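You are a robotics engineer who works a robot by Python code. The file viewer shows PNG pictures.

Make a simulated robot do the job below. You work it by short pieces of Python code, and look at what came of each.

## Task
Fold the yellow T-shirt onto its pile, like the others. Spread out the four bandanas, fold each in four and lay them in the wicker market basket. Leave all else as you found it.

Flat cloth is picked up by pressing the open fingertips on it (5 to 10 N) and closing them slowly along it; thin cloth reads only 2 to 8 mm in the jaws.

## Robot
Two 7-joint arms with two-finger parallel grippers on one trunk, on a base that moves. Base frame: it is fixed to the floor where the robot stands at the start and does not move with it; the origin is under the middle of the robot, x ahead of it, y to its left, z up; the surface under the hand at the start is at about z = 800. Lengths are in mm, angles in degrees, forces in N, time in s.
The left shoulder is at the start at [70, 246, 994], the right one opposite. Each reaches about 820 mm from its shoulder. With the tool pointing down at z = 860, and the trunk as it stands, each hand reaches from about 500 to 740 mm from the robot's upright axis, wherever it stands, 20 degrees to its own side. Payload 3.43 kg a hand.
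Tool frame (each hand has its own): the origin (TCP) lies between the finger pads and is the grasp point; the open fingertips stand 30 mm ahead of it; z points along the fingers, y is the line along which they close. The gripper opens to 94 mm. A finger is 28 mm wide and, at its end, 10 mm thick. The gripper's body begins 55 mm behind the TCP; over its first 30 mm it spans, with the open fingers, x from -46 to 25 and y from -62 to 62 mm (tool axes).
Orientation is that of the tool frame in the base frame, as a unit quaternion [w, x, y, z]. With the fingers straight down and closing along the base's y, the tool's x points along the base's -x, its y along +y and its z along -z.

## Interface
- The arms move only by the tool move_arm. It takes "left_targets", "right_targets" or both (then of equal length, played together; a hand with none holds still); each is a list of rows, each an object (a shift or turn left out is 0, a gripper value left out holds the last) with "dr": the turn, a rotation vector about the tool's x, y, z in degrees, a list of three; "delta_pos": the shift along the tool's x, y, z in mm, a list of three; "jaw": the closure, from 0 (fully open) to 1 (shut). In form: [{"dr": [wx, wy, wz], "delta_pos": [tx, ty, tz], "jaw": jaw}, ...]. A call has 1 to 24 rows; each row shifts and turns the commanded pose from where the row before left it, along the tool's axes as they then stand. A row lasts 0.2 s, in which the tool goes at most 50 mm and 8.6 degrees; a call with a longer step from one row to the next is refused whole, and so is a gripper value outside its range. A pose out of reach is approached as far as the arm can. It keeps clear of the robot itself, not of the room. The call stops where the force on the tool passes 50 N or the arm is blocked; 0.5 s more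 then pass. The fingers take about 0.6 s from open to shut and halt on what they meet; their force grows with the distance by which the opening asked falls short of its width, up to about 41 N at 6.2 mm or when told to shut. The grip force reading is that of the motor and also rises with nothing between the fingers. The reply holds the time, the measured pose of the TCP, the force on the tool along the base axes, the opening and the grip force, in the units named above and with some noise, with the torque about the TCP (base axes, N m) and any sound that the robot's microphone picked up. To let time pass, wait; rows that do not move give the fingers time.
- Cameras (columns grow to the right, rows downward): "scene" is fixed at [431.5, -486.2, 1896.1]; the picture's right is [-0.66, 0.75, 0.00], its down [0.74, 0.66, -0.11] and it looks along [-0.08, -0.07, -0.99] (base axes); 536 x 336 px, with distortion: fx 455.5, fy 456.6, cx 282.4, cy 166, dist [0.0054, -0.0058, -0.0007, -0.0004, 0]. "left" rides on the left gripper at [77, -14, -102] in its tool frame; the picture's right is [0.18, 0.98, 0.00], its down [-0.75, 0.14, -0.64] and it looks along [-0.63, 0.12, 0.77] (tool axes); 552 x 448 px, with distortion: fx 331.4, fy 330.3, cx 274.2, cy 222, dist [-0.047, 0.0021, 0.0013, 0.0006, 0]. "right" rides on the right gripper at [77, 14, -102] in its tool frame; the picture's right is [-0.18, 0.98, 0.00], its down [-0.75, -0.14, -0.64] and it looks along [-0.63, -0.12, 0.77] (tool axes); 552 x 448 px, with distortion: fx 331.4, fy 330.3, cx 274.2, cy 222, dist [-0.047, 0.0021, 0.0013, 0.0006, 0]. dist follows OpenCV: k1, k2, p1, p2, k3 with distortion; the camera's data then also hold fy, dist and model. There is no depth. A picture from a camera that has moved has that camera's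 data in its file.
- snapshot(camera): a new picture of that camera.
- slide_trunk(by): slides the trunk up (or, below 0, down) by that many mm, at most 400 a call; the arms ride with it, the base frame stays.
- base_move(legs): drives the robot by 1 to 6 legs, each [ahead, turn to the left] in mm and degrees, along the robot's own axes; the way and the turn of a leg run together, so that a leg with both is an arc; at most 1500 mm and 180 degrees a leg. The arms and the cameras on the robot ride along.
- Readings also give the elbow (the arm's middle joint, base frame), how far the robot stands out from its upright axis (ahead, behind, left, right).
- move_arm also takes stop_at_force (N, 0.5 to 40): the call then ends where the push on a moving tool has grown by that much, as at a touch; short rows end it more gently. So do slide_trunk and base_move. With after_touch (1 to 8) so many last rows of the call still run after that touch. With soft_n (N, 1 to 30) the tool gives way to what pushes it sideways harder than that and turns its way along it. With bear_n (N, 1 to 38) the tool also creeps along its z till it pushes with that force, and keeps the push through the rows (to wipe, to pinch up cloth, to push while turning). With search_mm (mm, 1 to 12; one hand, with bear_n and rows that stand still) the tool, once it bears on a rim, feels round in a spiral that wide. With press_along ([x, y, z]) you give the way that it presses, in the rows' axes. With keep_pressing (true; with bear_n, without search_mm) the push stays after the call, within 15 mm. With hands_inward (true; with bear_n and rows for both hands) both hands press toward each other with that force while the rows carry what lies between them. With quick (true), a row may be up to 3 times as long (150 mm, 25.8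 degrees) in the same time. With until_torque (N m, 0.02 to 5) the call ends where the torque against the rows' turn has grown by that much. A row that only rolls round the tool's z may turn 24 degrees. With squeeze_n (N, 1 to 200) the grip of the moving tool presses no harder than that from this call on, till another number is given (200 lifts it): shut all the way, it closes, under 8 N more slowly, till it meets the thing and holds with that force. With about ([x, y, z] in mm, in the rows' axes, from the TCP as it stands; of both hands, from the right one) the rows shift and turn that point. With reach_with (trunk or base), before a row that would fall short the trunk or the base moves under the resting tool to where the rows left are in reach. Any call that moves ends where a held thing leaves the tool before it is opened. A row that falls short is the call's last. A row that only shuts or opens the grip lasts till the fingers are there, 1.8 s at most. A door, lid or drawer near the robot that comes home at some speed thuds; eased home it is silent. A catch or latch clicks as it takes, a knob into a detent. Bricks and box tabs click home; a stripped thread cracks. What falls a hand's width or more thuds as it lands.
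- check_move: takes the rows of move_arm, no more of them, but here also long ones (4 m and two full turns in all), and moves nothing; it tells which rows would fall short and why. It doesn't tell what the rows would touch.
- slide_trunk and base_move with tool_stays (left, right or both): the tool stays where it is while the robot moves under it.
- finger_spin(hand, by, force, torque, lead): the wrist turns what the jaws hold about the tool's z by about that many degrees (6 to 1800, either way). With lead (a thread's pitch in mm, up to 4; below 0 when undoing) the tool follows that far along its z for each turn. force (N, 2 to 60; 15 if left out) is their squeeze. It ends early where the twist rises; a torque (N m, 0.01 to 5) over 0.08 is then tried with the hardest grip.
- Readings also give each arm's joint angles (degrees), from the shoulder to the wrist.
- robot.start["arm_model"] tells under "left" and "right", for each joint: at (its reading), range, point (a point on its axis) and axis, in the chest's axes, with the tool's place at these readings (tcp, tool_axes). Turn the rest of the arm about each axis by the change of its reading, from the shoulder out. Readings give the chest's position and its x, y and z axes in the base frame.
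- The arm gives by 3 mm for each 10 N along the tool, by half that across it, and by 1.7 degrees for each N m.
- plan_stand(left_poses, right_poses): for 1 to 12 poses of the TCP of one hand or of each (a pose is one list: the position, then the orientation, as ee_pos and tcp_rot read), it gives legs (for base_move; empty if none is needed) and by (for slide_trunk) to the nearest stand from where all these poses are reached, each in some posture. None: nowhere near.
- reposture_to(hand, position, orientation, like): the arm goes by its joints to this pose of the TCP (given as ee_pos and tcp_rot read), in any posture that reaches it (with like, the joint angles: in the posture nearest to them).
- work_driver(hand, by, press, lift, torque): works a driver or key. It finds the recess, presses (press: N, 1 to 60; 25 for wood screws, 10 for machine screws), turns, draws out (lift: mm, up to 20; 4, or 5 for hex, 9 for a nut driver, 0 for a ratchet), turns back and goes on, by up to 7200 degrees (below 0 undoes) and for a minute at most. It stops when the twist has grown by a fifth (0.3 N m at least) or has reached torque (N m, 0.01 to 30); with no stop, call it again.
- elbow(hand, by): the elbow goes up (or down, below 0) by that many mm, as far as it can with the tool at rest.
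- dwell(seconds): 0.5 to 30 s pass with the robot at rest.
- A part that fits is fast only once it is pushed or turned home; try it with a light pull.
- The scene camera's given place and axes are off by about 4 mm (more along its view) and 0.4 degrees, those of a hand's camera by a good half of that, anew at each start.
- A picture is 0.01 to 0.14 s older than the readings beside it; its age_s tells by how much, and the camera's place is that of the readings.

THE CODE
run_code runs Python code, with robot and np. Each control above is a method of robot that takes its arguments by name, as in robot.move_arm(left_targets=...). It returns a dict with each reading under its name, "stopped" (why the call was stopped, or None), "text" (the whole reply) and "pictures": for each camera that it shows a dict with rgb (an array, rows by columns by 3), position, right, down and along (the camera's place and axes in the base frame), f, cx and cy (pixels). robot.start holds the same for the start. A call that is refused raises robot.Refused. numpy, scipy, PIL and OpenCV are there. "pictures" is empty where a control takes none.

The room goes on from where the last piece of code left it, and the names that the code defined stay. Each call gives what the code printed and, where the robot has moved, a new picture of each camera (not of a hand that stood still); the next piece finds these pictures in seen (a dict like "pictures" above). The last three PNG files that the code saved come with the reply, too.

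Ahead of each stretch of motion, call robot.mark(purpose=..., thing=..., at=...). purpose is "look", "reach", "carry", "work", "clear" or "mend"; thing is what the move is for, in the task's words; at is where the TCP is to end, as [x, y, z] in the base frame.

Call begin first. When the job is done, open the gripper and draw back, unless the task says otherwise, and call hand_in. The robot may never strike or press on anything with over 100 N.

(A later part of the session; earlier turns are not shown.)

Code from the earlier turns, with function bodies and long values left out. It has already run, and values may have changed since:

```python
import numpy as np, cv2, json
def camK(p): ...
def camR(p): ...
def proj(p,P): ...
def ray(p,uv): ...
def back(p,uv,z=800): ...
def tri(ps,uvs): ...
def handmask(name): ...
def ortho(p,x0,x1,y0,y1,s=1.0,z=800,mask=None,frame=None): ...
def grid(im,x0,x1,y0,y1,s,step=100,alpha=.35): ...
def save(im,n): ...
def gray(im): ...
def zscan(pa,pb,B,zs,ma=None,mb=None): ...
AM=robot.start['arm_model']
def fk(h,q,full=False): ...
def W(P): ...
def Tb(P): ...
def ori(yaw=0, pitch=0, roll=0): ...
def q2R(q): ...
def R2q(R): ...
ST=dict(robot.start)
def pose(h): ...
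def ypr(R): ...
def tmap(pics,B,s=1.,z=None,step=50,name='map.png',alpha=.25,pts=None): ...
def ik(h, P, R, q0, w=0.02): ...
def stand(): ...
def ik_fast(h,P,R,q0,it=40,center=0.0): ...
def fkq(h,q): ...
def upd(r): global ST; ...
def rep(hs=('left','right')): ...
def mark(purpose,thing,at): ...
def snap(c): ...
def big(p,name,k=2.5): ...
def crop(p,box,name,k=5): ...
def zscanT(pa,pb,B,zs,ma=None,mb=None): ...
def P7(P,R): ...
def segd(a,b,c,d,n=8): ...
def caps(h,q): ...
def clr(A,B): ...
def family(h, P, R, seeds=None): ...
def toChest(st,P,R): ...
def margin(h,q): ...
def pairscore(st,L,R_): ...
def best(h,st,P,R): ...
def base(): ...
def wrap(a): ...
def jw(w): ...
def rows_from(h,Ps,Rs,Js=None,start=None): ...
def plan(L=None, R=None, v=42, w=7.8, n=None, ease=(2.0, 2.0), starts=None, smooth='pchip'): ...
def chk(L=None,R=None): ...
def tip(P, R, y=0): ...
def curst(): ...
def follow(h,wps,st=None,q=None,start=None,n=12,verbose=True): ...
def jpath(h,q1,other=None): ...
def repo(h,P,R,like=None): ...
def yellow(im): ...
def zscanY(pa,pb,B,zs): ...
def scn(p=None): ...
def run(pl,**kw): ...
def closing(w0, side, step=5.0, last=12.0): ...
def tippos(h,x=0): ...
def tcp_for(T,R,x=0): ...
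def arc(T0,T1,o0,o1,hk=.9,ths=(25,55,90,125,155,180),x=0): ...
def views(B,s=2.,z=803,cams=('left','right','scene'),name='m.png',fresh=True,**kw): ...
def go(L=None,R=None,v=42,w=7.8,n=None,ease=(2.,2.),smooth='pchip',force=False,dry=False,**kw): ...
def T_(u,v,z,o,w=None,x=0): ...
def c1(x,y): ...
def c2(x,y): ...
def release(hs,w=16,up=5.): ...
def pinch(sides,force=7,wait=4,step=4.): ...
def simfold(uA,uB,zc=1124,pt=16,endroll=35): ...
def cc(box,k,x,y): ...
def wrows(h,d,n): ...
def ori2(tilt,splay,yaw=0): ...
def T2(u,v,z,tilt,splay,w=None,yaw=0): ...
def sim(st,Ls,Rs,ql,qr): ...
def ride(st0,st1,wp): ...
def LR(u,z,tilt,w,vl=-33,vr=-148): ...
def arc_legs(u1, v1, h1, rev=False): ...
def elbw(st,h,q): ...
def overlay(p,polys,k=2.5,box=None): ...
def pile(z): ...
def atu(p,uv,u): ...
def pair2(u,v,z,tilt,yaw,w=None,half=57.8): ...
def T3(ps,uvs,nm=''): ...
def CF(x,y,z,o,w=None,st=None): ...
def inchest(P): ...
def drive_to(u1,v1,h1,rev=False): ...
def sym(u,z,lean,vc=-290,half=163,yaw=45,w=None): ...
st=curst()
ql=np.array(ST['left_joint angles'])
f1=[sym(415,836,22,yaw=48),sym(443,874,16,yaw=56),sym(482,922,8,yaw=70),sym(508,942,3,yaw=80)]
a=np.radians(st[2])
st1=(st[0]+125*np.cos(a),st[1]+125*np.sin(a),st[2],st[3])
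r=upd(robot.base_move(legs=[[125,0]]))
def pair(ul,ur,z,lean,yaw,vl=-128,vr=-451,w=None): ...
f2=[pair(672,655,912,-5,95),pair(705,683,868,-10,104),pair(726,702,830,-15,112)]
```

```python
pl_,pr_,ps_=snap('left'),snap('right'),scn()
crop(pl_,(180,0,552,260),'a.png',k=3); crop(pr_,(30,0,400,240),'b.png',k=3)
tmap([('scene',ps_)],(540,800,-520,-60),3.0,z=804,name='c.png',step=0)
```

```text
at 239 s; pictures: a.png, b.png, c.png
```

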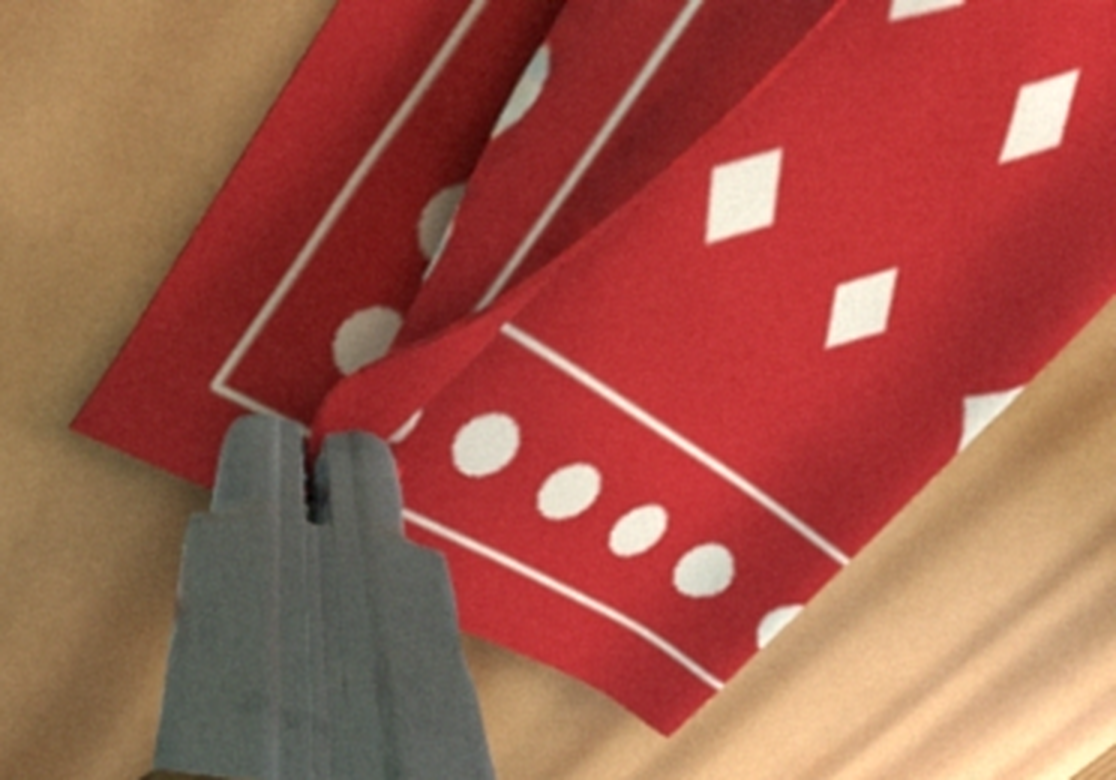

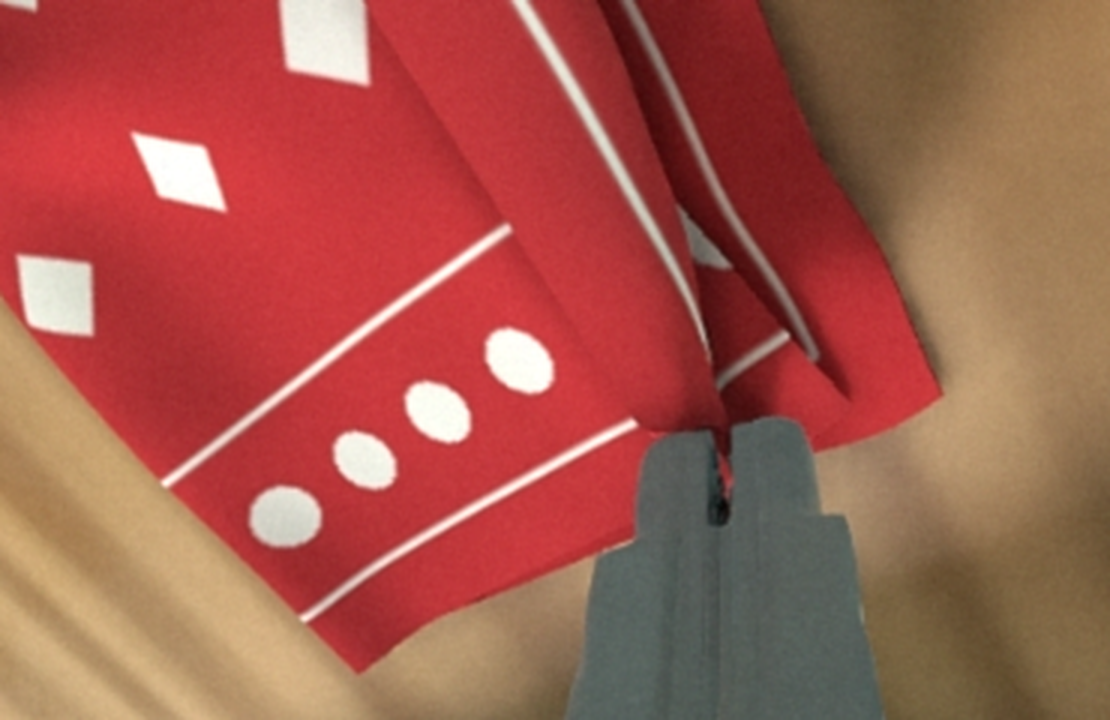

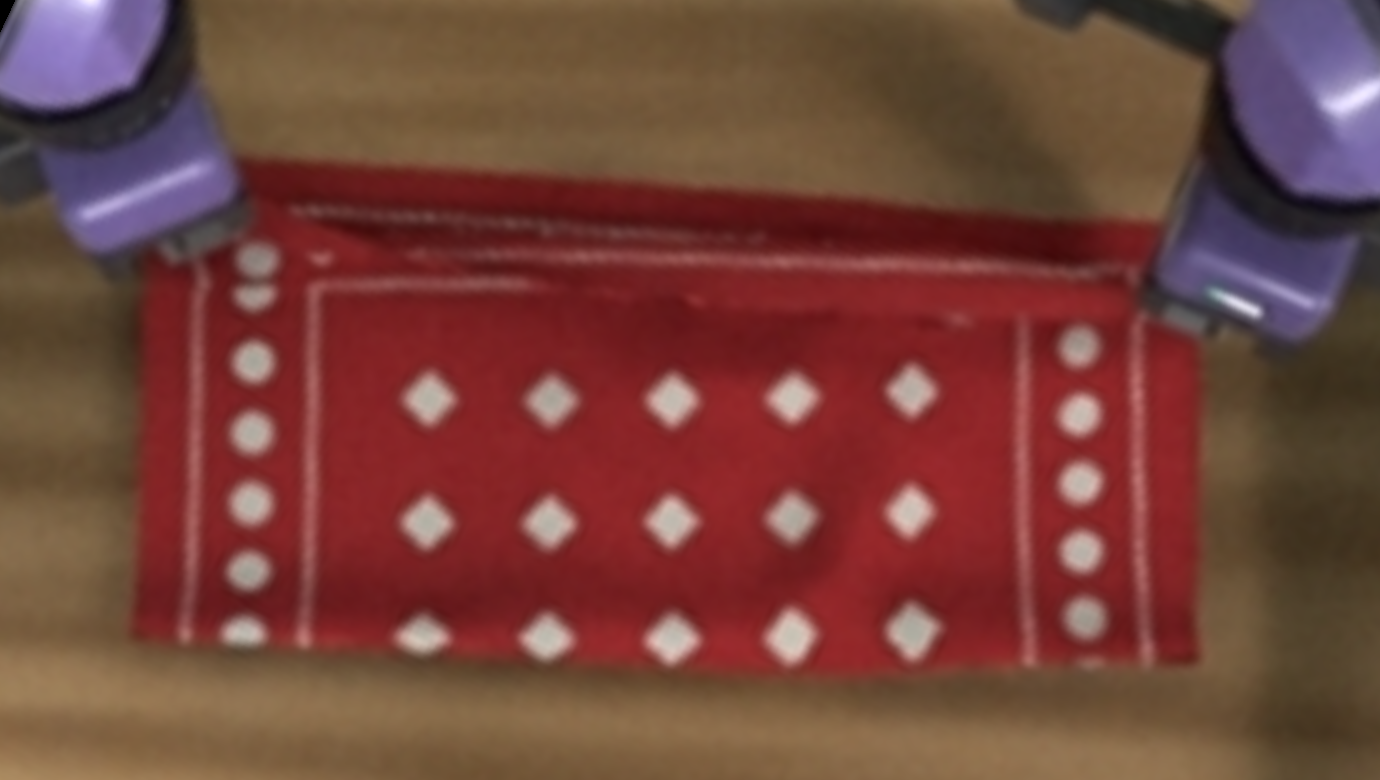

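```python
def pair(ul,ur,z,lean,yaw,pitch=0,vl=-126,vr=-454,w=None):
    return T_(ul,vl,z,(yaw,pitch,-lean),w),T_(ur,vr,z,(-yaw,pitch,lean),w)
def go2(ps,**kw): return go([a for a,b in ps],[b for a,b in ps],**kw)
m=[pair(672,660,900,-10,102,-14,vl=-126,vr=-452),pair(610,603,944,0,92,-28,vl=-125,vr=-453),pair(562,552,922,8,86,-30,vl=-124,vr=-453)]
sim(curst(),[a for a,b in m],[b for a,b in m],np.array(ST['left_joint angles']),np.array(ST['right_joint angles']))
mark('mend','red bandana: lay the top layer anew',[562,-124,950])
go2(m,v=26); rep()
views((450,850,-560,-20),s=1.2,z=802,name='m.png')
```

```text
[ 676. -118.  929.] [ 94  61  63 104  84  73 -63] 0 | [ 93  38  64 102  86  66 -43] 0 clr 207 353
[ 610. -111.  970.] [ 96  85  64 124  85  65 -73] 0 | [ 95  57  64 125  79  53 -41] 0 clr 270 279
[ 559. -109.  948.] [ 92  96  60 134  79  55 -76] 0 | [ 92  64  59 137  59  45 -30] 0 clr 283 236
left [ 559.6 -108.2  948.1] [ 85.7 -30.1  -8. ] F [ 0.3  0.2 -0.2] w 1.9 g 41.2 q [ 94  96  58 134  79  55 -77] elb [ 292.  179. 1232.]
right [ 549.5 -467.6  948.8] [-85.9 -29.8   7.8] F [-0.4  1.2 -1.4] w 1.9 g 41.0 q [ 93  64  58 137  60  45 -30] elb [ 425. -856. 1240.]
chest [ 214.7 -355.8 1247.5] head -1.4 t 241.4
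at 242 s; pictures: scene, right, left, m.png
```

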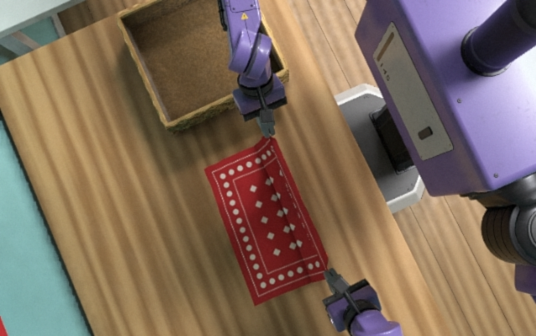

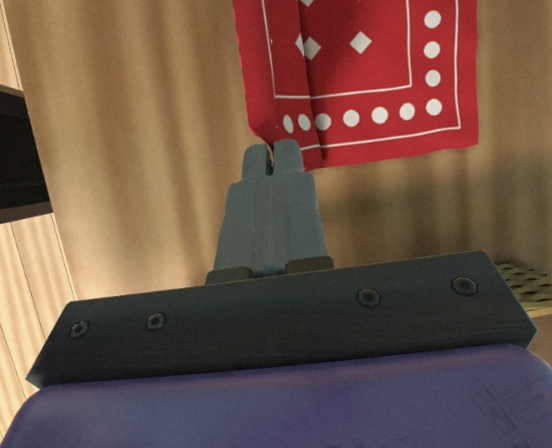

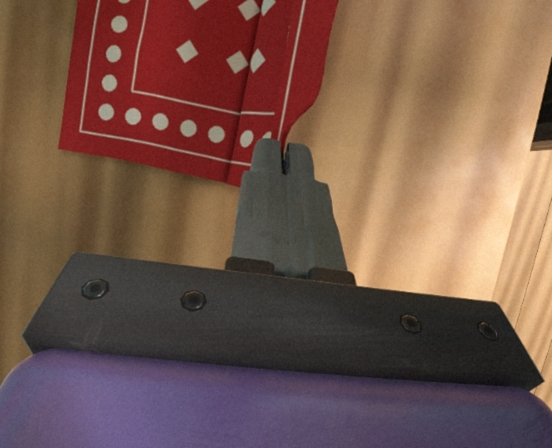

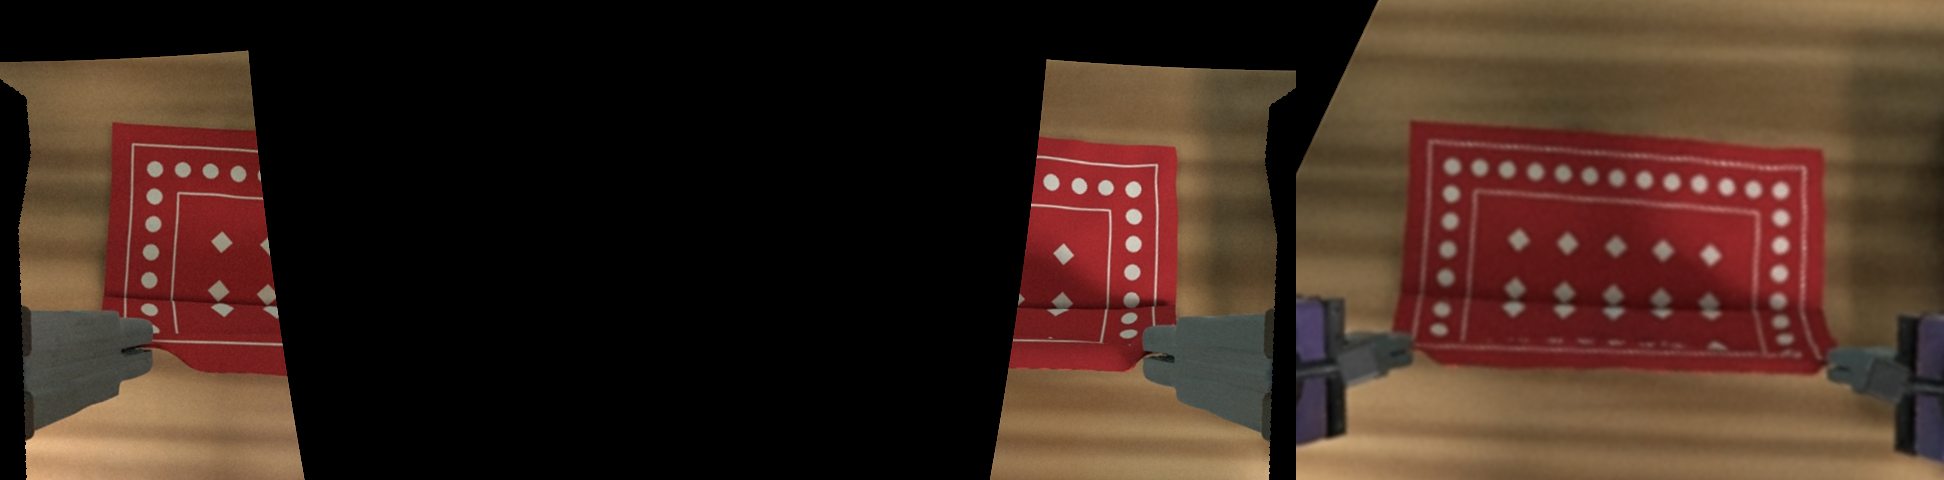

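```python
m=[pair(525,510,934,-6,88,-26,vl=-124,vr=-453),pair(497,480,922,-16,88,-24,vl=-124,vr=-453)]
m2=[pair(560,543,910,-16,92,-22,vl=-124,vr=-453),pair(625,605,886,-20,98,-20,vl=-125,vr=-453),pair(690,668,848,-26,106,-16,vl=-126,vr=-452),pair(728,705,820,-30,112,-14,vl=-127,vr=-452),pair(737,713,811,-30,112,-14,vl=-128,vr=-451)]
sim(curst(),[a for a,b in m+m2],[b for a,b in m+m2],np.array(ST['left_joint angles']),np.array(ST['right_joint angles']))
go2(m+m2,v=26,dry=True)
```

```text
[ 529. -111.  961.] [ 95  93  61 135  78  73 -78] 0 | [ 96  60  59 137  75  56 -40] 0 clr 256 231
[ 506. -113.  948.] [ 93  88  60 132  79  80 -80] 0 | [ 94  56  59 134  83  61 -47] 0 clr 238 237
[ 568. -113.  937.] [ 93  77  62 121  85  77 -77] 0 | [ 93  50  61 122  88  62 -50] 0 clr 235 288
[ 634. -114.  912.] [ 89  64  63 103  93  77 -79] 0 | [ 89  43  64 104  95  66 -57] 0 clr 235 352
[ 701. -115.  874.] [ 83  47  65  77 100  83 -84] 0 | [ 83  31  65  80 102  74 -65] 0 clr 236 427
[ 740. -116.  845.] [ 77  36  65  56 104  89 -90] 0 | [ 77  22  66  60 106  80 -72] 0 clr 247 476
[ 749. -117.  836.] [ 75  32  66  50 105  91 -93] 0 | [ 76  19  66  55 106  82 -75] 0 clr 245 488
16 rows: every row is in reach
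at 242 s; pictures: scene
```

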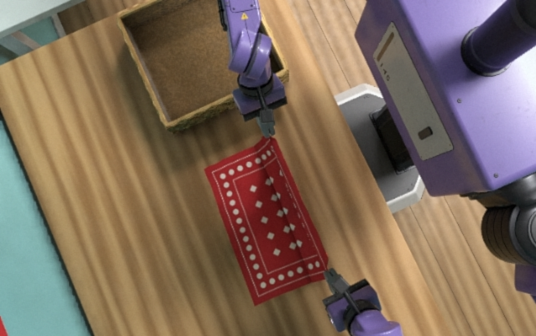

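```python
go2(m,v=26,ease=(2,1)); 
A=scn()
mark('work','red bandana: fold in half',[740,-116,845])
go2(m2[:4],v=28,ease=(1,2)); rep()
tmap([('scene',A)],(450,850,-560,-20),1.5,z=802,name='a.png')
views((480,850,-560,-20),s=1.2,z=803,name='m.png')
```

```text
left [ 740.  -115.9  845.3] [112.  -14.4  30.1] F [ 0.3  0.3 -0.5] w 1.9 g 41.0 q [ 76  36  67  55 103  90 -91] elb [ 535.   30. 1178.]
right [ 716.3 -462.9  844.9] [-111.9  -14.   -30.1] F [-0.4  0.9 -1.5] w 1.9 g 40.9 q [ 77  22  67  60 106  81 -73] elb [ 545. -693. 1173.]
chest [ 214.6 -356.  1248.6] head -1.4 t 246.3
at 246 s; pictures: scene, right, left, a.png, m.png
```

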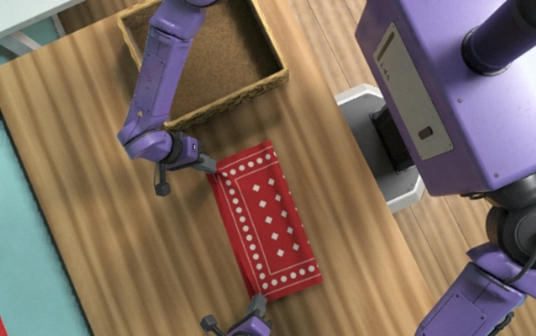

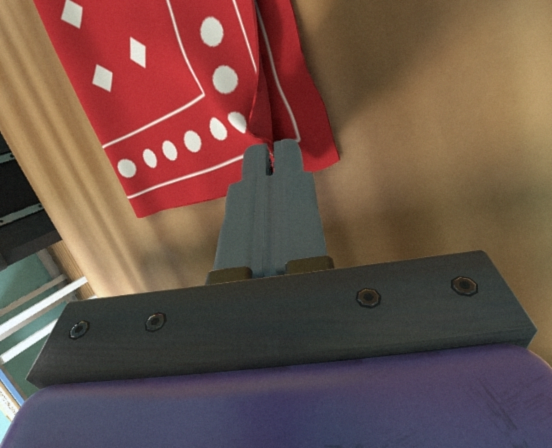

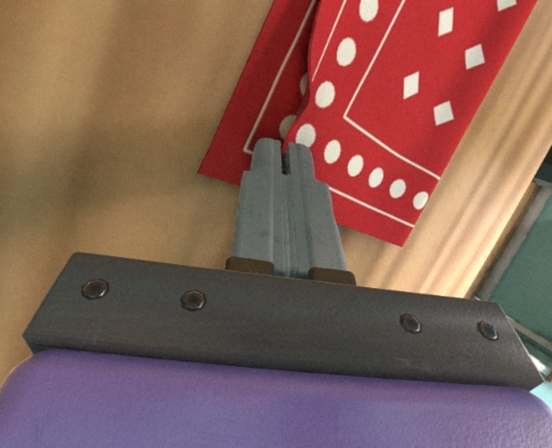

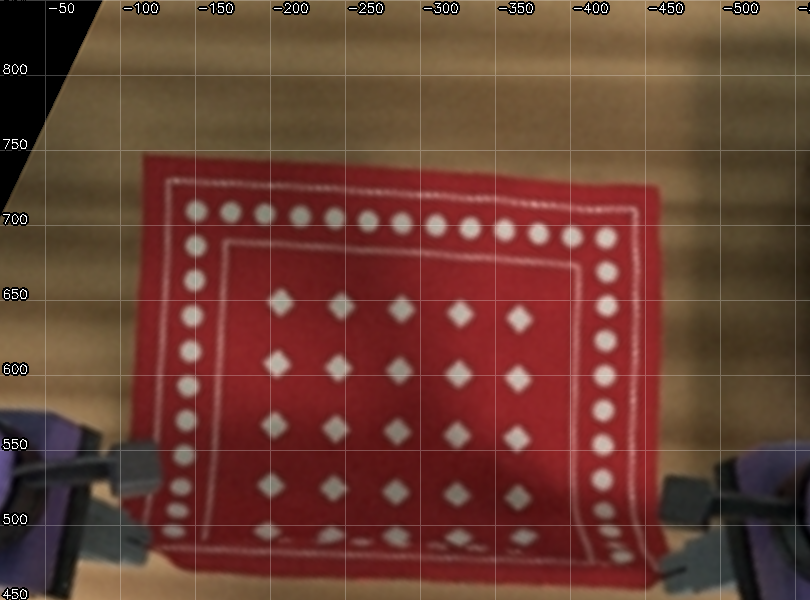

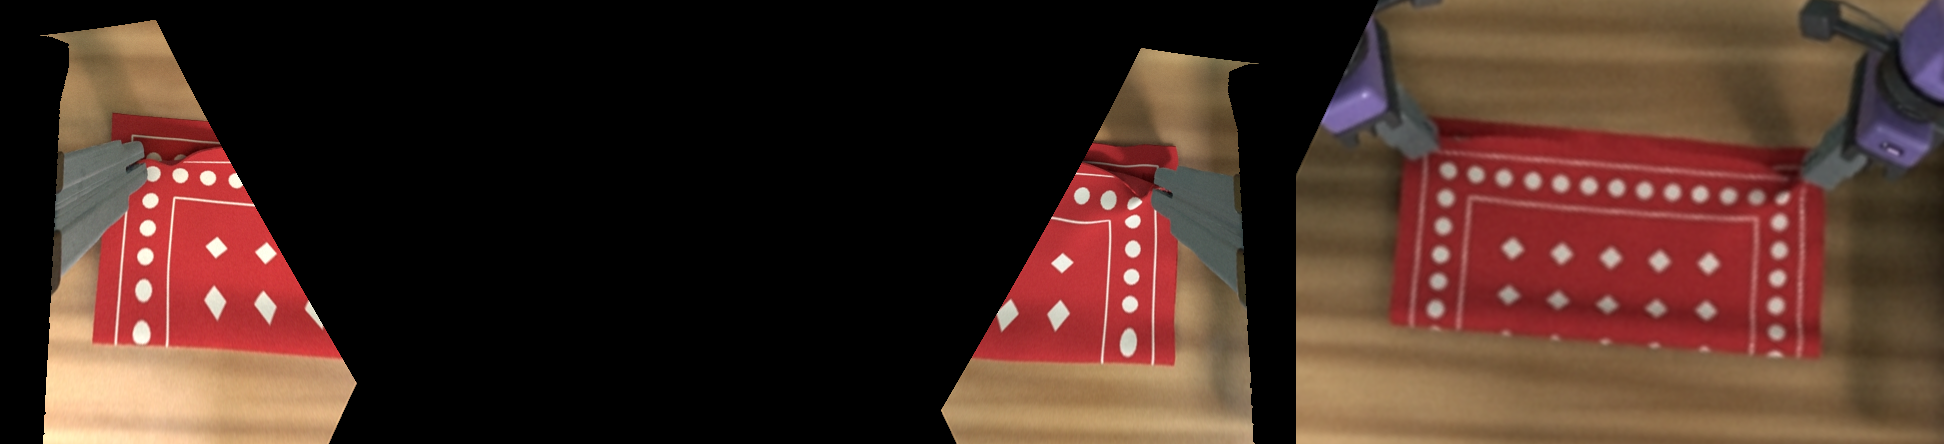

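```python
go2([pair(739,712,810,-30,114,-14,vl=-127,vr=-451)],v=10,ease=(1,1)); rep()
views((480,850,-560,-20),s=1.2,z=804,name='m.png')
def simq(st,Ls,Rs,ql,qr,show=True):
    worst=0; cmin=999; out=[]
    for a,b in zip(Ls,Rs):
        (ql,e1),=follow('left',[a],st=st,q=ql,verbose=False); (qr,e2),=follow('right',[b],st=st,q=qr,verbose=False)
        c=clr(caps('left',ql)[1:],caps('right',qr)[1:]); worst=max(worst,e1,e2); cmin=min(cmin,c)
        if show: print(np.round(a[0]),ql.round().astype(int),round(e1),'|',np.round(b[0]),qr.round().astype(int),round(e2),'clr',round(c))
    return ql,qr,worst,cmin
ql=np.array(ST['left_joint angles']); qr=np.array(ST['right_joint angles'])
for hd,zc in ((-1.4,1248),(-1.4,1150),(8,1200),(15,1200)):
    st=(215,-356,hd,zc); print(st)
    Ls=[T_(760,-105,850,(125,0,10)),T_(745,-122,805,(131,0,0)),T_(740,-175,870,(150,-10,0)),T_(735,-245,912,(175,-18,0)),T_(725,-350,885,(195,-18,0)),T_(716,-446,812,(215,-14,0))]
    Rs=[T_(640,-400,880,(-60,0,0)),T_(592,-110,805,(41,0,0)),T_(590,-165,870,(20,10,0)),T_(586,-235,912,(-5,18,0)),T_(577,-340,885,(-25,18,0)),T_(568,-440,812,(-45,14,0))]
    simq(st,Ls,Rs,ql,qr)
```

```text
left [ 749.5 -114.7  835.4] [114.  -14.1  29.9] F [-0.1  0.4  1.6] w 1.9 g 41.2 q [ 74  33  67  50 104  90 -91] elb [ 538.   19. 1168.]
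right [ 722.9 -463.1  835.4] [-113.9  -14.   -30.1] F [-0.1 -0.1 -0.3] w 1.9 g 41.3 q [ 75  20  67  56 106  80 -73] elb [ 545. -685. 1165.]
chest [ 214.1 -356.2 1248.6] head -1.4 t 247.5
(215, -356, -1.4, 1248)
[ 764. -102.  880.] [ 89  41  60  75  87  76 -48] 0 | [ 640. -400.  910.] [100  17  56 102  75  67 -59] 0 clr 202
[ 745. -122.  835.] [ 87  40  57  83  74  64 -21] 0 | [ 592. -110.  835.] [  52  -22   91   55   25   93 -171] 39 clr 33
[ 735. -172.  900.] [ 92  46  61 100  64  63  12] 0 | [ 585. -167.  900.] [  57  -14   91   75   15  105 -146] 0 clr 34
[ 726. -244.  941.] [ 94  38  64 108  47  72  54] 0 | [ 577. -234.  941.] [  62   -3   90   96    3  121 -121] 0 clr 34
[ 716. -352.  914.] [87 15 68 93 43 83 78] 0 | [ 569. -336.  914.] [  58   13   88  110   -3  127 -106] 0 clr 29
[ 710. -450.  841.] [73 -9 70 59 45 86 88] 0 | [ 563. -435.  841.] [ 44  30  94 114  -5 118 -94] 0 clr 15
(215, -356, -1.4, 1150)
[ 764. -102.  880.] [101  46  61  83  85  87 -49] 0 | [ 640. -400.  910.] [110  22  62 108  81  77 -65] 0 clr 202
[ 745. -122.  835.] [ 98  46  59  94  73  76 -24] 0 | [ 592. -110.  835.] [  65  -22   92   62   32  103 -171] 29 clr 26
[ 735. -172.  900.] [103  50  64 106  68  75   6] 0 | [ 585. -167.  900.] [  71  -14   95   82   23  114 -146] 0 clr 34
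[ 726. -244.  941.] [106  41  68 112  56  81  47] 0 | [ 577. -234.  941.] [  76   -4   94  101   14  128 -122] 0 clr 30
[ 716. -352.  914.] [100  18  71  99  52  90  74] 0 | [ 569. -336.  914.] [  73   12   92  117    8  136 -107] 0 clr 27
[ 710. -450.  841.] [87 -5 72 71 52 93 88] 0 | [ 563. -435.  841.] [ 59  32  94 124   3 131 -95] 0 clr 18
(215, -356, 8, 1200)
[ 764. -102.  880.] [ 92  26  62  65  89  84 -55] 0 | [ 640. -400.  910.] [108  33  55 115  74  71 -55] 0 clr 202
[ 745. -122.  835.] [ 90  27  59  77  78  71 -29] 0 | [ 592. -110.  835.] [  79  -22   68   56   68   82 -157] 0 clr 2
[ 735. -172.  900.] [96 32 64 93 72 68  4] 0 | [ 585. -167.  900.] [  91   -6   71   89   57   83 -118] 0 clr 29
[ 726. -244.  941.] [100  25  67 100  58  72  47] 0 | [ 577. -234.  941.] [ 98   2  71 107  48  94 -88] 0 clr 27
[ 716. -352.  914.] [94  3 68 86 53 82 71] 0 | [ 569. -336.  914.] [ 97  17  66 122  42  98 -69] 0 clr 18
[ 710. -450.  841.] [ 78 -22  70  50  51  88  80] 0 | [ 563. -435.  841.] [ 89  34  57 127  33  92 -54] 0 clr -1
(215, -356, 15, 1200)
[ 764. -102.  880.] [ 89  12  62  51  90  88 -62] 0 | [ 640. -400.  910.] [110  43  51 122  70  72 -51] 0 clr 202
[ 745. -122.  835.] [ 89  15  60  66  82  73 -35] 0 | [ 592. -110.  835.] [  89  -16   58   66   83   72 -147] 0 clr -9
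[ 735. -172.  900.] [95 20 65 84 76 68 -1] 0 | [ 585. -167.  900.] [ 104   -3   60   96   72   69 -106] 0 clr 22
[ 726. -244.  941.] [100  14  67  92  63  70  43] 0 | [ 577. -234.  941.] [114   3  60 113  65  77 -74] 0 clr 20
[ 716. -352.  914.] [95 -8 67 77 59 79 67] 0 | [ 569. -336.  914.] [114  15  52 128  58  79 -52] 0 clr 7
[ 710. -450.  841.] [ 73 -22  70  46  46  94  78] 101 | [ 563. -435.  841.] [107  29  38 133  45  73 -33] 0 clr 18
at 247 s; pictures: scene, right, left, m.png
```

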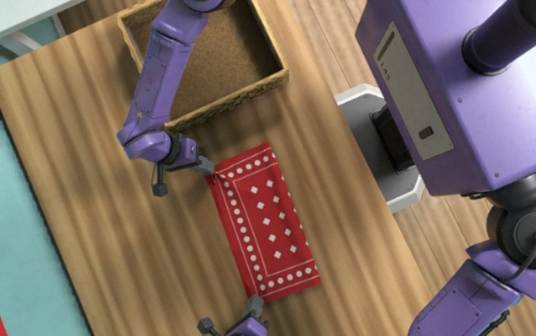

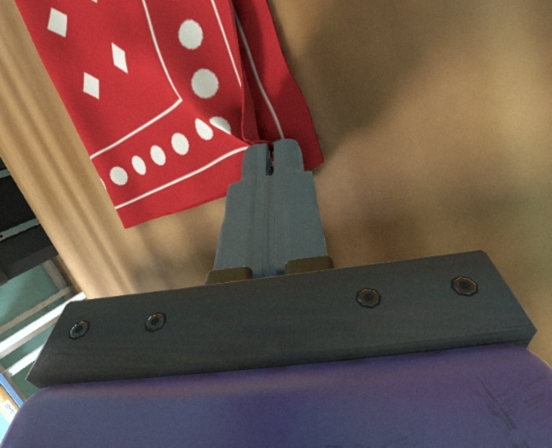

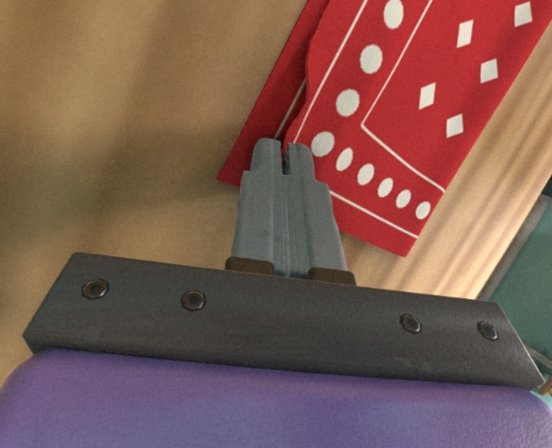

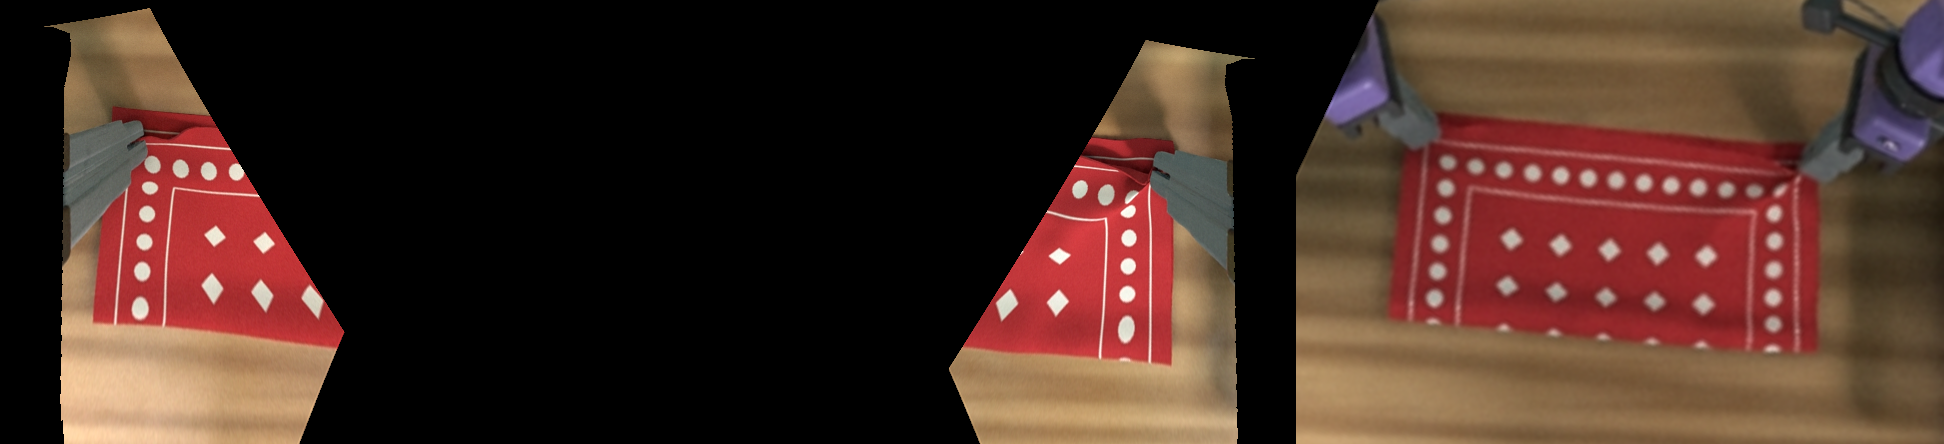

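```python
mark('clear','red bandana',[765,-100,860])
release(['left','right'],w=14,up=3)
go2([pair(757,730,822,-26,118,-12,vl=-114,vr=-464,w=22),pair(762,728,850,-14,128,-6,vl=-122,vr=-466,w=26)],v=24,ease=(1,1)); rep()
views((480,850,-560,-20),s=1.2,z=804,name='m.png')
```

```text
left [ 766.3 -115.1  878. ] [128.1  -6.3  14. ] F [ 0.2  0.6 -0.8] w 25.5 g 0.0 q [ 86  43  64  74  92  73 -49] elb [ 523.   60. 1218.]
right [ 731.7 -472.8  878.5] [-128.2   -6.3  -13.9] F [ 0.6  0.4 -1.5] w 25.5 g 0.1 q [ 88  28  61  79  93  65 -30] elb [ 544. -722. 1225.]
chest [ 214.8 -356.  1248.6] head -1.4 t 250.3
at 250 s; pictures: scene, right, left, m.png
```

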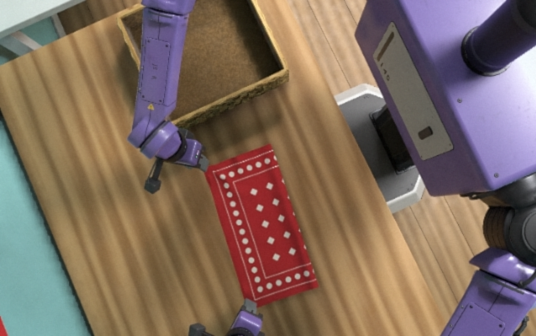

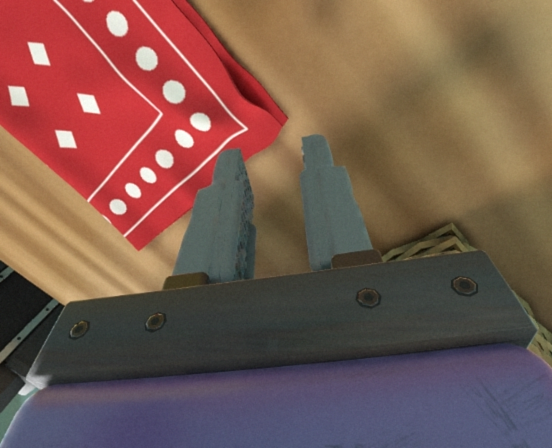

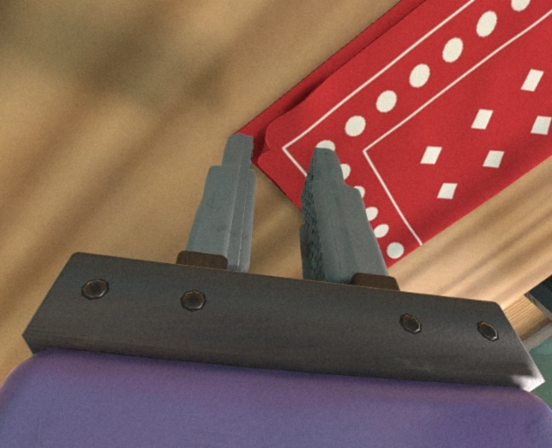

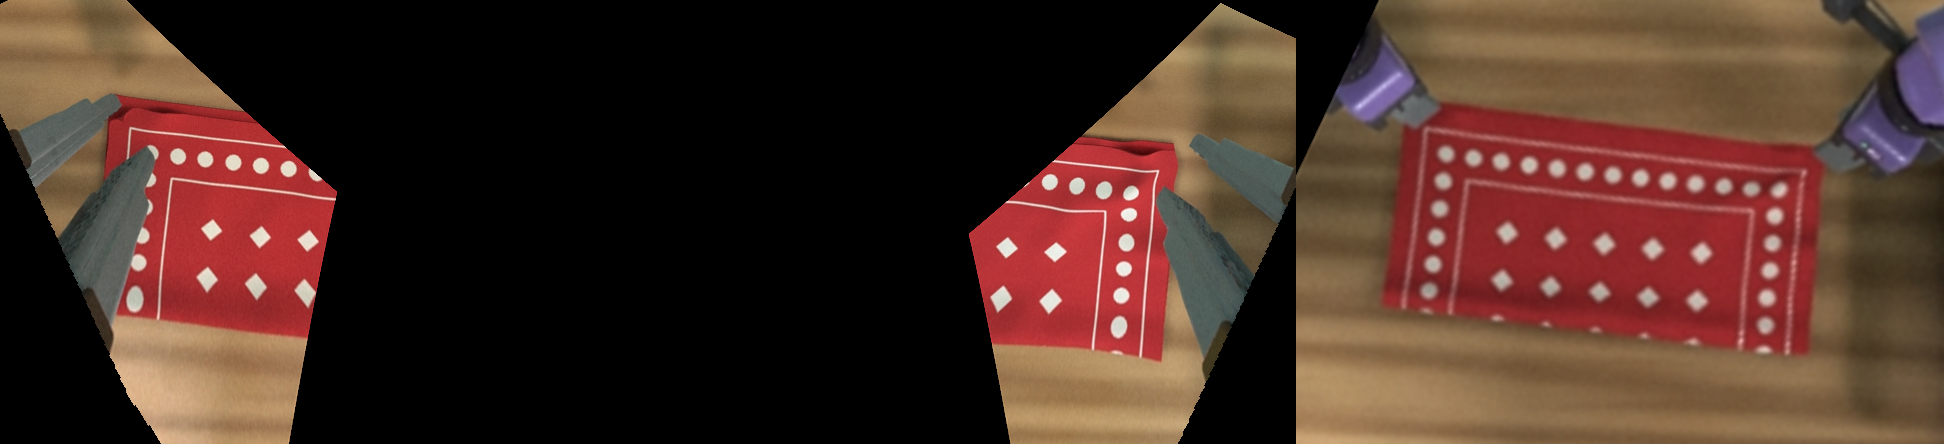

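```python
ql=np.array(ST['left_joint angles']); qr=np.array(ST['right_joint angles'])
def stand_ride(st0,st1,ql,qr): return ql,qr
for zc in (1248,1180):
    st=(215,-356,-1.4,zc); print(st)
    Ls=[T_(750,-230,865,(150,0,0)),T_(722,-420,850,(172,0,0)),T_(716,-447,805,(176,0,0)),T_(720,-405,862,(176,0,0)),T_(725,-365,902,(176,0,0))]
    Rs=[T_(640,-460,865,(-70,0,0)),T_(575,-440,850,(-10,0,0)),T_(571,-438,805,(-4,0,0)),T_(575,-396,862,(-4,0,0)),T_(580,-356,902,(-4,0,0))]
    a,b,_,_=simq(st,Ls,Rs,ql,qr)
    for hd in (10,14,18):
        st1=(215,-356,hd,zc); print(' ',hd,np.round(ride(st,st1,Ls[-1])[0]),np.round(ride(st,st1,Rs[-1])[0]))
        L2=[T_(740,-225,880,(175,0,10)),T_(750,-165,842,(174,0,18)),T_(753,-133,814,(174,0,22))]
        R2=[T_(595,-212,880,(-5,0,-10)),T_(605,-150,842,(-6,0,-14)),T_(608,-117,814,(-6,0,-14))]
        simq(st1,L2,R2,a,b)
```

```text
(215, -356, -1.4, 1248)
[ 750. -230.  895.] [92 28 60 85 75 72  6] 0 | [ 640. -460.  895.] [101  26  50 107  74  63 -51] 0 clr 106
[ 722. -420.  880.] [84 -1 65 65 74 77 37] 0 | [ 575. -440.  880.] [104  19  44 116  70  56 -93] 0 clr 40
[ 716. -447.  835.] [77 -9 64 53 73 75 40] 0 | [ 571. -438.  835.] [ 98  16  42 111  66  52 -95] 0 clr 27
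[ 720. -405.  892.] [86  3 66 70 73 78 42] 0 | [ 575. -396.  892.] [104  13  49 112  73  58 -98] 0 clr 30
[ 725. -365.  932.] [92 11 66 80 74 80 41] 0 | [ 580. -356.  932.] [ 106    9   55  110   79   64 -101] 0 clr 29
  10 [ 717. -264.  932.] [ 573. -284.  932.]
[ 740. -220.  910.] [87 19 69 75 81 73 17] 0 | [ 595. -207.  910.] [  99  -11   55   80   87   78 -105] 0 clr -4
[ 751. -156.  871.] [79 26 73 67 89 69 -1] 0 | [ 606. -143.  871.] [  68  -22   80   46   41  108 -127] 0 clr -13
[ 754. -122.  842.] [ 74  27  75  60  94  69 -12] 0 | [ 609. -110.  843.] [  67  -22   68   36   54  103 -121] 111 clr 20
  14 [ 709. -229.  932.] [ 567. -259.  932.]
[ 740. -220.  910.] [85 12 70 69 82 74 13] 0 | [ 595. -207.  910.] [ 100   -6   54   85   87   77 -101] 0 clr -9
[ 751. -156.  871.] [78 19 74 61 89 72 -4] 0 | [ 606. -143.  871.] [  86  -22   53   54   84   88 -114] 0 clr -21
[ 754. -122.  842.] [ 73  19  76  52  93  72 -16] 0 | [ 609. -110.  843.] [  60  -22   90   41   27  108 -129] 13 clr -17
  18 [ 699. -195.  932.] [ 559. -235.  932.]
[ 740. -220.  910.] [84  5 71 62 82 76  9] 0 | [ 595. -207.  910.] [101  -1  54  89  86  75 -97] 0 clr -15
[ 751. -156.  871.] [77 11 74 53 89 74 -9] 0 | [ 606. -143.  871.] [  90  -17   51   61   89   84 -109] 0 clr -29
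[ 754. -122.  842.] [ 72  10  76  42  93  76 -21] 0 | [ 609. -110.  843.] [  72  -22   67   40   62   97 -120] 0 clr -36
(215, -356, -1.4, 1180)
[ 750. -230.  895.] [100  31  61  90  77  79   4] 0 | [ 640. -460.  895.] [109  29  54 112  78  70 -55] 0 clr 105
[ 722. -420.  880.] [92  2 68 72 76 83 37] 0 | [ 575. -440.  880.] [112  25  50 122  75  64 -99] 0 clr 41
[ 716. -447.  835.] [86 -5 66 63 75 80 42] 0 | [ 571. -438.  835.] [ 106   22   47  119   70   59 -100] 0 clr 30
[ 720. -405.  892.] [94  5 68 76 76 83 41] 0 | [ 575. -396.  892.] [ 111   18   55  118   78   66 -104] 0 clr 30
[ 725. -365.  932.] [100  13  69  83  77  86  39] 0 | [ 580. -356.  932.] [ 113   13   61  113   84   72 -106] 0 clr 29
  10 [ 717. -264.  932.] [ 573. -284.  932.]
[ 740. -220.  910.] [94 22 71 80 82 79 17] 0 | [ 595. -207.  910.] [ 107   -8   60   85   89   84 -107] 0 clr -6
[ 751. -156.  871.] [87 30 73 75 89 75  2] 0 | [ 606. -143.  871.] [  90  -22   65   56   74  100 -119] 0 clr -16
[ 754. -122.  842.] [82 32 75 69 93 74 -8] 0 | [ 609. -110.  843.] [  75  -22   77   45   50  109 -123] 50 clr 0
  14 [ 709. -229.  932.] [ 567. -259.  932.]
[ 740. -220.  910.] [93 15 72 74 83 80 13] 0 | [ 595. -207.  910.] [ 108   -3   59   90   89   83 -104] 0 clr -11
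[ 751. -156.  871.] [86 22 74 69 89 77 -2] 0 | [ 606. -143.  871.] [  98  -20   55   63   91   90 -114] 0 clr -23
[ 754. -122.  842.] [ 81  24  76  63  93  76 -11] 0 | [ 609. -110.  843.] [  70  -22   88   45   33  116 -130] 1 clr -26
  18 [ 699. -195.  932.] [ 559. -235.  932.]
[ 740. -220.  910.] [92  8 72 68 84 82  9] 0 | [ 595. -207.  910.] [ 109    2   58   94   89   82 -100] 0 clr -17
[ 751. -156.  871.] [85 15 75 62 89 79 -6] 0 | [ 606. -143.  871.] [ 100  -14   56   69   91   89 -110] 0 clr -31
[ 754. -122.  842.] [ 80  16  76  55  93  79 -15] 0 | [ 609. -110.  843.] [  92  -22   54   53   89   91 -116] 0 clr -35
at 250 s; pictures: none, as the robot has not moved
```

```python
for zc,h0 in ((1248,-1.4),(1180,-1.4),(1248,-8)):
    st=(215,-356,h0,zc); print(st)
    Ls=[T_(650,-230,865,(70,0,0)),T_(575,-410,850,(8,0,0)),T_(571,-438,805,(-4,0,0)),T_(575,-396,862,(-4,4,0)),T_(580,-356,902,(-4,6,0))]
    Rs=[T_(730,-460,855,(-155,0,0)),T_(720,-452,840,(-180,0,0)),T_(716,-447,805,(-184,0,0)),T_(720,-405,862,(-184,-4,0)),T_(725,-365,902,(-184,-6,0))]
    a,b,_,_=simq(st,Ls,Rs,ql,qr)
    for hd in (14,20):
        st1=(215,-356,hd,zc); print(' ',hd,np.round(ride(st,st1,Ls[-1])[0]),np.round(ride(st,st1,Rs[-1])[0]))
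        R2=[T_(740,-205,872,(-184,0,10)),T_(750,-160,840,(-184,0,16)),T_(753,-133,814,(-184,0,18))]
        L2=[T_(595,-192,872,(-4,0,-10)),T_(605,-145,840,(-4,0,-16)),T_(608,-117,814,(-4,0,-18))]
        simq(st1,L2,R2,a,b)
```

```text
(215, -356, -1.4, 1248)
[ 650. -230.  895.] [ 97  36  54 109  66  69 -55] 0 | [ 730. -460.  885.] [95 20 54 84 81 67 15] 0 clr 91
[ 575. -410.  880.] [ 94   3  58 100  69  68 -93] 0 | [ 720. -452.  870.] [92 19 55 84 78 66 43] 0 clr 44
[ 571. -438.  835.] [  87   -4   55   90   69   65 -104] 0 | [ 716. -447.  835.] [88 17 55 81 77 63 48] 0 clr 32
[ 573. -396.  892.] [ 98   5  56 106  66  66 -99] 0 | [ 718. -405.  892.] [94 14 57 86 75 67 55] 0 clr 35
[ 577. -356.  932.] [105  13  55 116  65  67 -99] 0 | [ 722. -365.  932.] [98  9 59 84 76 71 56] 0 clr 36
  14 [ 564. -260.  932.] [ 706. -230.  932.]
[ 595. -187.  902.] [ 100   29   52  109   80   55 -139] 0 | [ 740. -200.  902.] [ 88 -10  56  47  83  88  46] 0 clr 36
[ 606. -137.  869.] [  94   38   52  104   86   50 -155] 0 | [ 751. -152.  869.] [ 69 -22  90  21  36 103  32] 29 clr 28
[ 609. -108.  843.] [  90   40   52   99   90   49 -164] 0 | [ 754. -124.  843.] [ 63 -22 105  21  17 102  33] 61 clr 35
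  20 [ 552. -224.  932.] [ 690. -179.  932.]
[ 595. -187.  902.] [  98   22   55  103   82   58 -144] 0 | [ 740. -200.  902.] [91  1 56 60 83 85 54] 0 clr 41
[ 606. -137.  869.] [  92   29   55   97   88   54 -160] 0 | [ 751. -152.  869.] [ 72 -22  70  13  60 101  30] 8 clr 24
[ 609. -108.  843.] [  87   32   56   92   92   52 -168] 0 | [ 754. -124.  843.] [ 67 -22  90  14  37  99  33] 37 clr 26
(215, -356, -1.4, 1180)
[ 650. -230.  895.] [105  40  57 114  70  76 -59] 0 | [ 730. -460.  885.] [103  23  56  90  83  73  13] 0 clr 91
[ 575. -410.  880.] [101   7  63 105  74  74 -96] 0 | [ 720. -452.  870.] [101  22  57  91  81  72  41] 0 clr 44
[ 571. -438.  835.] [  95   -1   60   97   72   70 -106] 0 | [ 716. -447.  835.] [96 20 56 88 79 69 48] 0 clr 31
[ 573. -396.  892.] [ 105    9   62  111   71   72 -103] 0 | [ 718. -405.  892.] [103  17  59  91  78  73  52] 0 clr 34
[ 577. -356.  932.] [ 112   18   62  120   72   74 -105] 0 | [ 722. -365.  932.] [106  11  62  88  80  77  53] 0 clr 35
  14 [ 564. -260.  932.] [ 706. -230.  932.]
[ 595. -187.  902.] [ 106   34   58  115   82   65 -143] 0 | [ 740. -200.  902.] [97 -7 58 55 86 93 46] 0 clr 37
[ 606. -137.  869.] [ 101   43   56  110   86   60 -156] 0 | [ 751. -152.  869.] [ 76 -22  90  23  36 113  27] 17 clr 28
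[ 609. -108.  843.] [  97   46   55  106   89   58 -164] 0 | [ 754. -124.  843.] [ 74 -22  89  25  36 108  32] 45 clr 27
  20 [ 552. -224.  932.] [ 690. -179.  932.]
[ 595. -187.  902.] [ 104   26   61  108   84   66 -147] 0 | [ 740. -200.  902.] [100   4  57  66  85  90  53] 0 clr 41
[ 606. -137.  869.] [  98   34   60  104   88   62 -160] 0 | [ 751. -152.  869.] [ 87 -18  51  29  85 102  35] 0 clr 31
[ 609. -108.  843.] [  94   37   59  100   90   60 -168] 0 | [ 754. -124.  843.] [ 74 -22  90  16  36 110  28] 22 clr 28
(215, -356, -8, 1248)
[ 650. -230.  895.] [ 99  46  51 116  62  69 -51] 0 | [ 730. -460.  885.] [92 10 56 75 83 69  9] 0 clr 91
[ 575. -410.  880.] [ 94  11  56 106  67  67 -87] 0 | [ 720. -452.  870.] [90  9 57 76 81 68 37] 0 clr 40
[ 571. -438.  835.] [ 89   3  54  96  66  64 -98] 0 | [ 716. -447.  835.] [86  7 56 72 80 65 42] 0 clr 26
[ 573. -396.  892.] [ 99  12  54 112  63  66 -93] 0 | [ 718. -405.  892.] [93  4 58 77 78 68 49] 0 clr 30
[ 577. -356.  932.] [107  20  53 122  62  67 -93] 0 | [ 722. -365.  932.] [96 -1 60 76 79 72 50] 0 clr 31
  14 [ 550. -220.  932.] [ 688. -174.  932.]
[ 595. -187.  902.] [ 100   29   52  109   80   55 -139] 0 | [ 740. -200.  902.] [ 88 -10  55  47  84  88  46] 0 clr 36
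[ 606. -137.  869.] [  94   38   51  104   87   50 -155] 0 | [ 751. -152.  869.] [ 69 -22  90  21  36 103  32] 29 clr 28
[ 609. -108.  843.] [  90   40   52   99   90   49 -164] 0 | [ 754. -124.  843.] [ 63 -22 105  21  17 102  33] 61 clr 35
  20 [ 534. -186.  932.] [ 667. -126.  932.]
[ 595. -187.  902.] [  98   22   55  103   82   58 -144] 0 | [ 740. -200.  902.] [92  1 55 60 84 84 54] 0 clr 41
[ 606. -137.  869.] [  92   29   55   97   88   54 -160] 0 | [ 751. -152.  869.] [ 72 -22  70  13  60 101  30] 8 clr 24
[ 609. -108.  843.] [  87   32   56   92   92   52 -168] 0 | [ 754. -124.  843.] [ 67 -22  90  14  37  99  33] 37 clr 26
at 250 s; pictures: none, as the robot has not moved
```

```python
def stay(st0,st1,Lw,Rw,ql,qr,n=8):
    w=0
    for t in np.linspace(0,1,n+1)[1:]:
        s=tuple(np.array(st0)+(np.array(st1)-np.array(st0))*t)
        ql,e1=ik_fast('left',*toChest(s,Lw[0],Lw[1]),ql); qr,e2=ik_fast('right',*toChest(s,Rw[0],Rw[1]),qr); w=max(w,e1,e2)
    return ql,qr,w
st=(215,-356,-1.4,1248)
Ls=[T_(650,-230,865,(70,0,0)),T_(575,-410,850,(8,0,0)),T_(571,-438,805,(-4,0,0)),T_(575,-396,862,(-3,4,0)),T_(580,-356,900,(-2,6,0)),T_(585,-305,904,(0,6,-4))]
Rs=[T_(730,-460,855,(-155,0,0)),T_(720,-452,840,(-180,0,0)),T_(716,-447,805,(-184,0,0)),T_(720,-405,862,(-184,-4,0)),T_(725,-365,900,(-184,-6,0)),T_(730,-317,904,(-184,-6,4))]
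a,b,_,_=simq(st,Ls,Rs,ql,qr)
for hd,adv in ((26,0),(30,0),(34,0),(24,30)):
    st1=(215+adv,-356+adv*.2,hd,1248); a1,b1,w=stay(st,st1,Ls[-1],Rs[-1],a,b); print(hd,adv,a1.round(),b1.round(),round(w))
    R2=[T_(740,-230,882,(-184,-4,12)),T_(749,-168,842,(-184,0,18)),T_(753,-133,814,(-184,0,20))]
    L2=[T_(595,-216,882,(2,4,-12)),T_(604,-153,842,(4,0,-18)),T_(608,-117,814,(4,0,-20))]
    simq(st1,L2,R2,a1,b1)
```

```text
[ 650. -230.  895.] [ 97  36  54 109  66  69 -55] 0 | [ 730. -460.  885.] [95 20 54 84 81 67 15] 0 clr 91
[ 575. -410.  880.] [ 94   3  58 100  69  68 -93] 0 | [ 720. -452.  870.] [92 19 55 84 78 66 43] 0 clr 44
[ 571. -438.  835.] [  87   -4   55   90   69   65 -104] 0 | [ 716. -447.  835.] [88 17 55 81 77 63 48] 0 clr 32
[ 573. -396.  892.] [ 98   5  56 106  66  66 -98] 0 | [ 718. -405.  892.] [94 14 57 86 75 67 55] 0 clr 35
[ 577. -356.  930.] [105  13  55 116  65  67 -97] 0 | [ 722. -365.  930.] [98  9 59 84 76 71 57] 0 clr 36
[ 582. -303.  934.] [107  26  51 124  62  62 -97] 0 | [ 727. -315.  934.] [96 -3 60 72 78 77 54] 0 clr 37
26 0 [ 100.   -4.   62.   99.   74.   64. -122.] [107.  37.  48. 106.  70.  72.  76.] 0
[ 593. -210.  911.] [  96   14   59  102   78   56 -135] 0 | [ 738. -224.  911.] [98 14 52 78 79 82 66] 0 clr 44
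[ 603. -144.  871.] [  88   23   59   93   88   54 -155] 0 | [ 750. -159.  871.] [83 -8 50 37 84 95 44] 0 clr 45
[ 607. -107.  842.] [  84   26   60   87   92   53 -165] 0 | [ 754. -123.  842.] [ 62 -22  30   3  97 108  20] 60 clr 18
30 0 [  99.   -8.   63.   95.   75.   65. -126.] [110.  43.  46. 110.  68.  72.  78.] 0
[ 593. -210.  911.] [  95   10   61   98   80   57 -139] 0 | [ 738. -224.  911.] [100  20  51  84  78  81  69] 0 clr 44
[ 603. -144.  871.] [  87   18   61   89   89   56 -158] 0 | [ 750. -159.  871.] [86  0 51 48 84 92 50] 0 clr 47
[ 607. -107.  842.] [  82   20   62   83   92   56 -169] 0 | [ 754. -123.  842.] [ 79 -12  43  27  92  94  42] 14 clr 38
34 0 [  98.  -12.   64.   92.   76.   66. -130.] [112.  49.  42. 114.  65.  72.  80.] 0
[ 593. -210.  911.] [  93    5   62   94   81   59 -143] 0 | [ 738. -224.  911.] [101  26  49  89  77  80  72] 0 clr 44
[ 603. -144.  871.] [  86   12   63   84   90   59 -162] 0 | [ 750. -159.  871.] [89  8 51 57 84 89 55] 0 clr 47
[ 607. -107.  842.] [  80   15   65   78   90   59 -171] 3 | [ 754. -123.  842.] [77 -8 48 25 85 97 41] 0 clr 45
24 30 [ 101.   -1.   61.  107.   70.   64. -114.] [108.  35.  49. 110.  68.  72.  80.] 0
[ 593. -210.  911.] [  98   18   57  110   73   54 -126] 0 | [ 738. -224.  911.] [99 13 53 83 77 82 70] 0 clr 44
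[ 603. -144.  871.] [  91   28   56  103   84   50 -146] 0 | [ 750. -159.  871.] [85 -8 51 46 83 93 51] 0 clr 47
[ 607. -107.  842.] [  87   32   56   97   89   48 -157] 0 | [ 754. -123.  842.] [ 68 -22  77  12  49 103  34] 12 clr 39
at 250 s; pictures: none, as the robot has not moved
```

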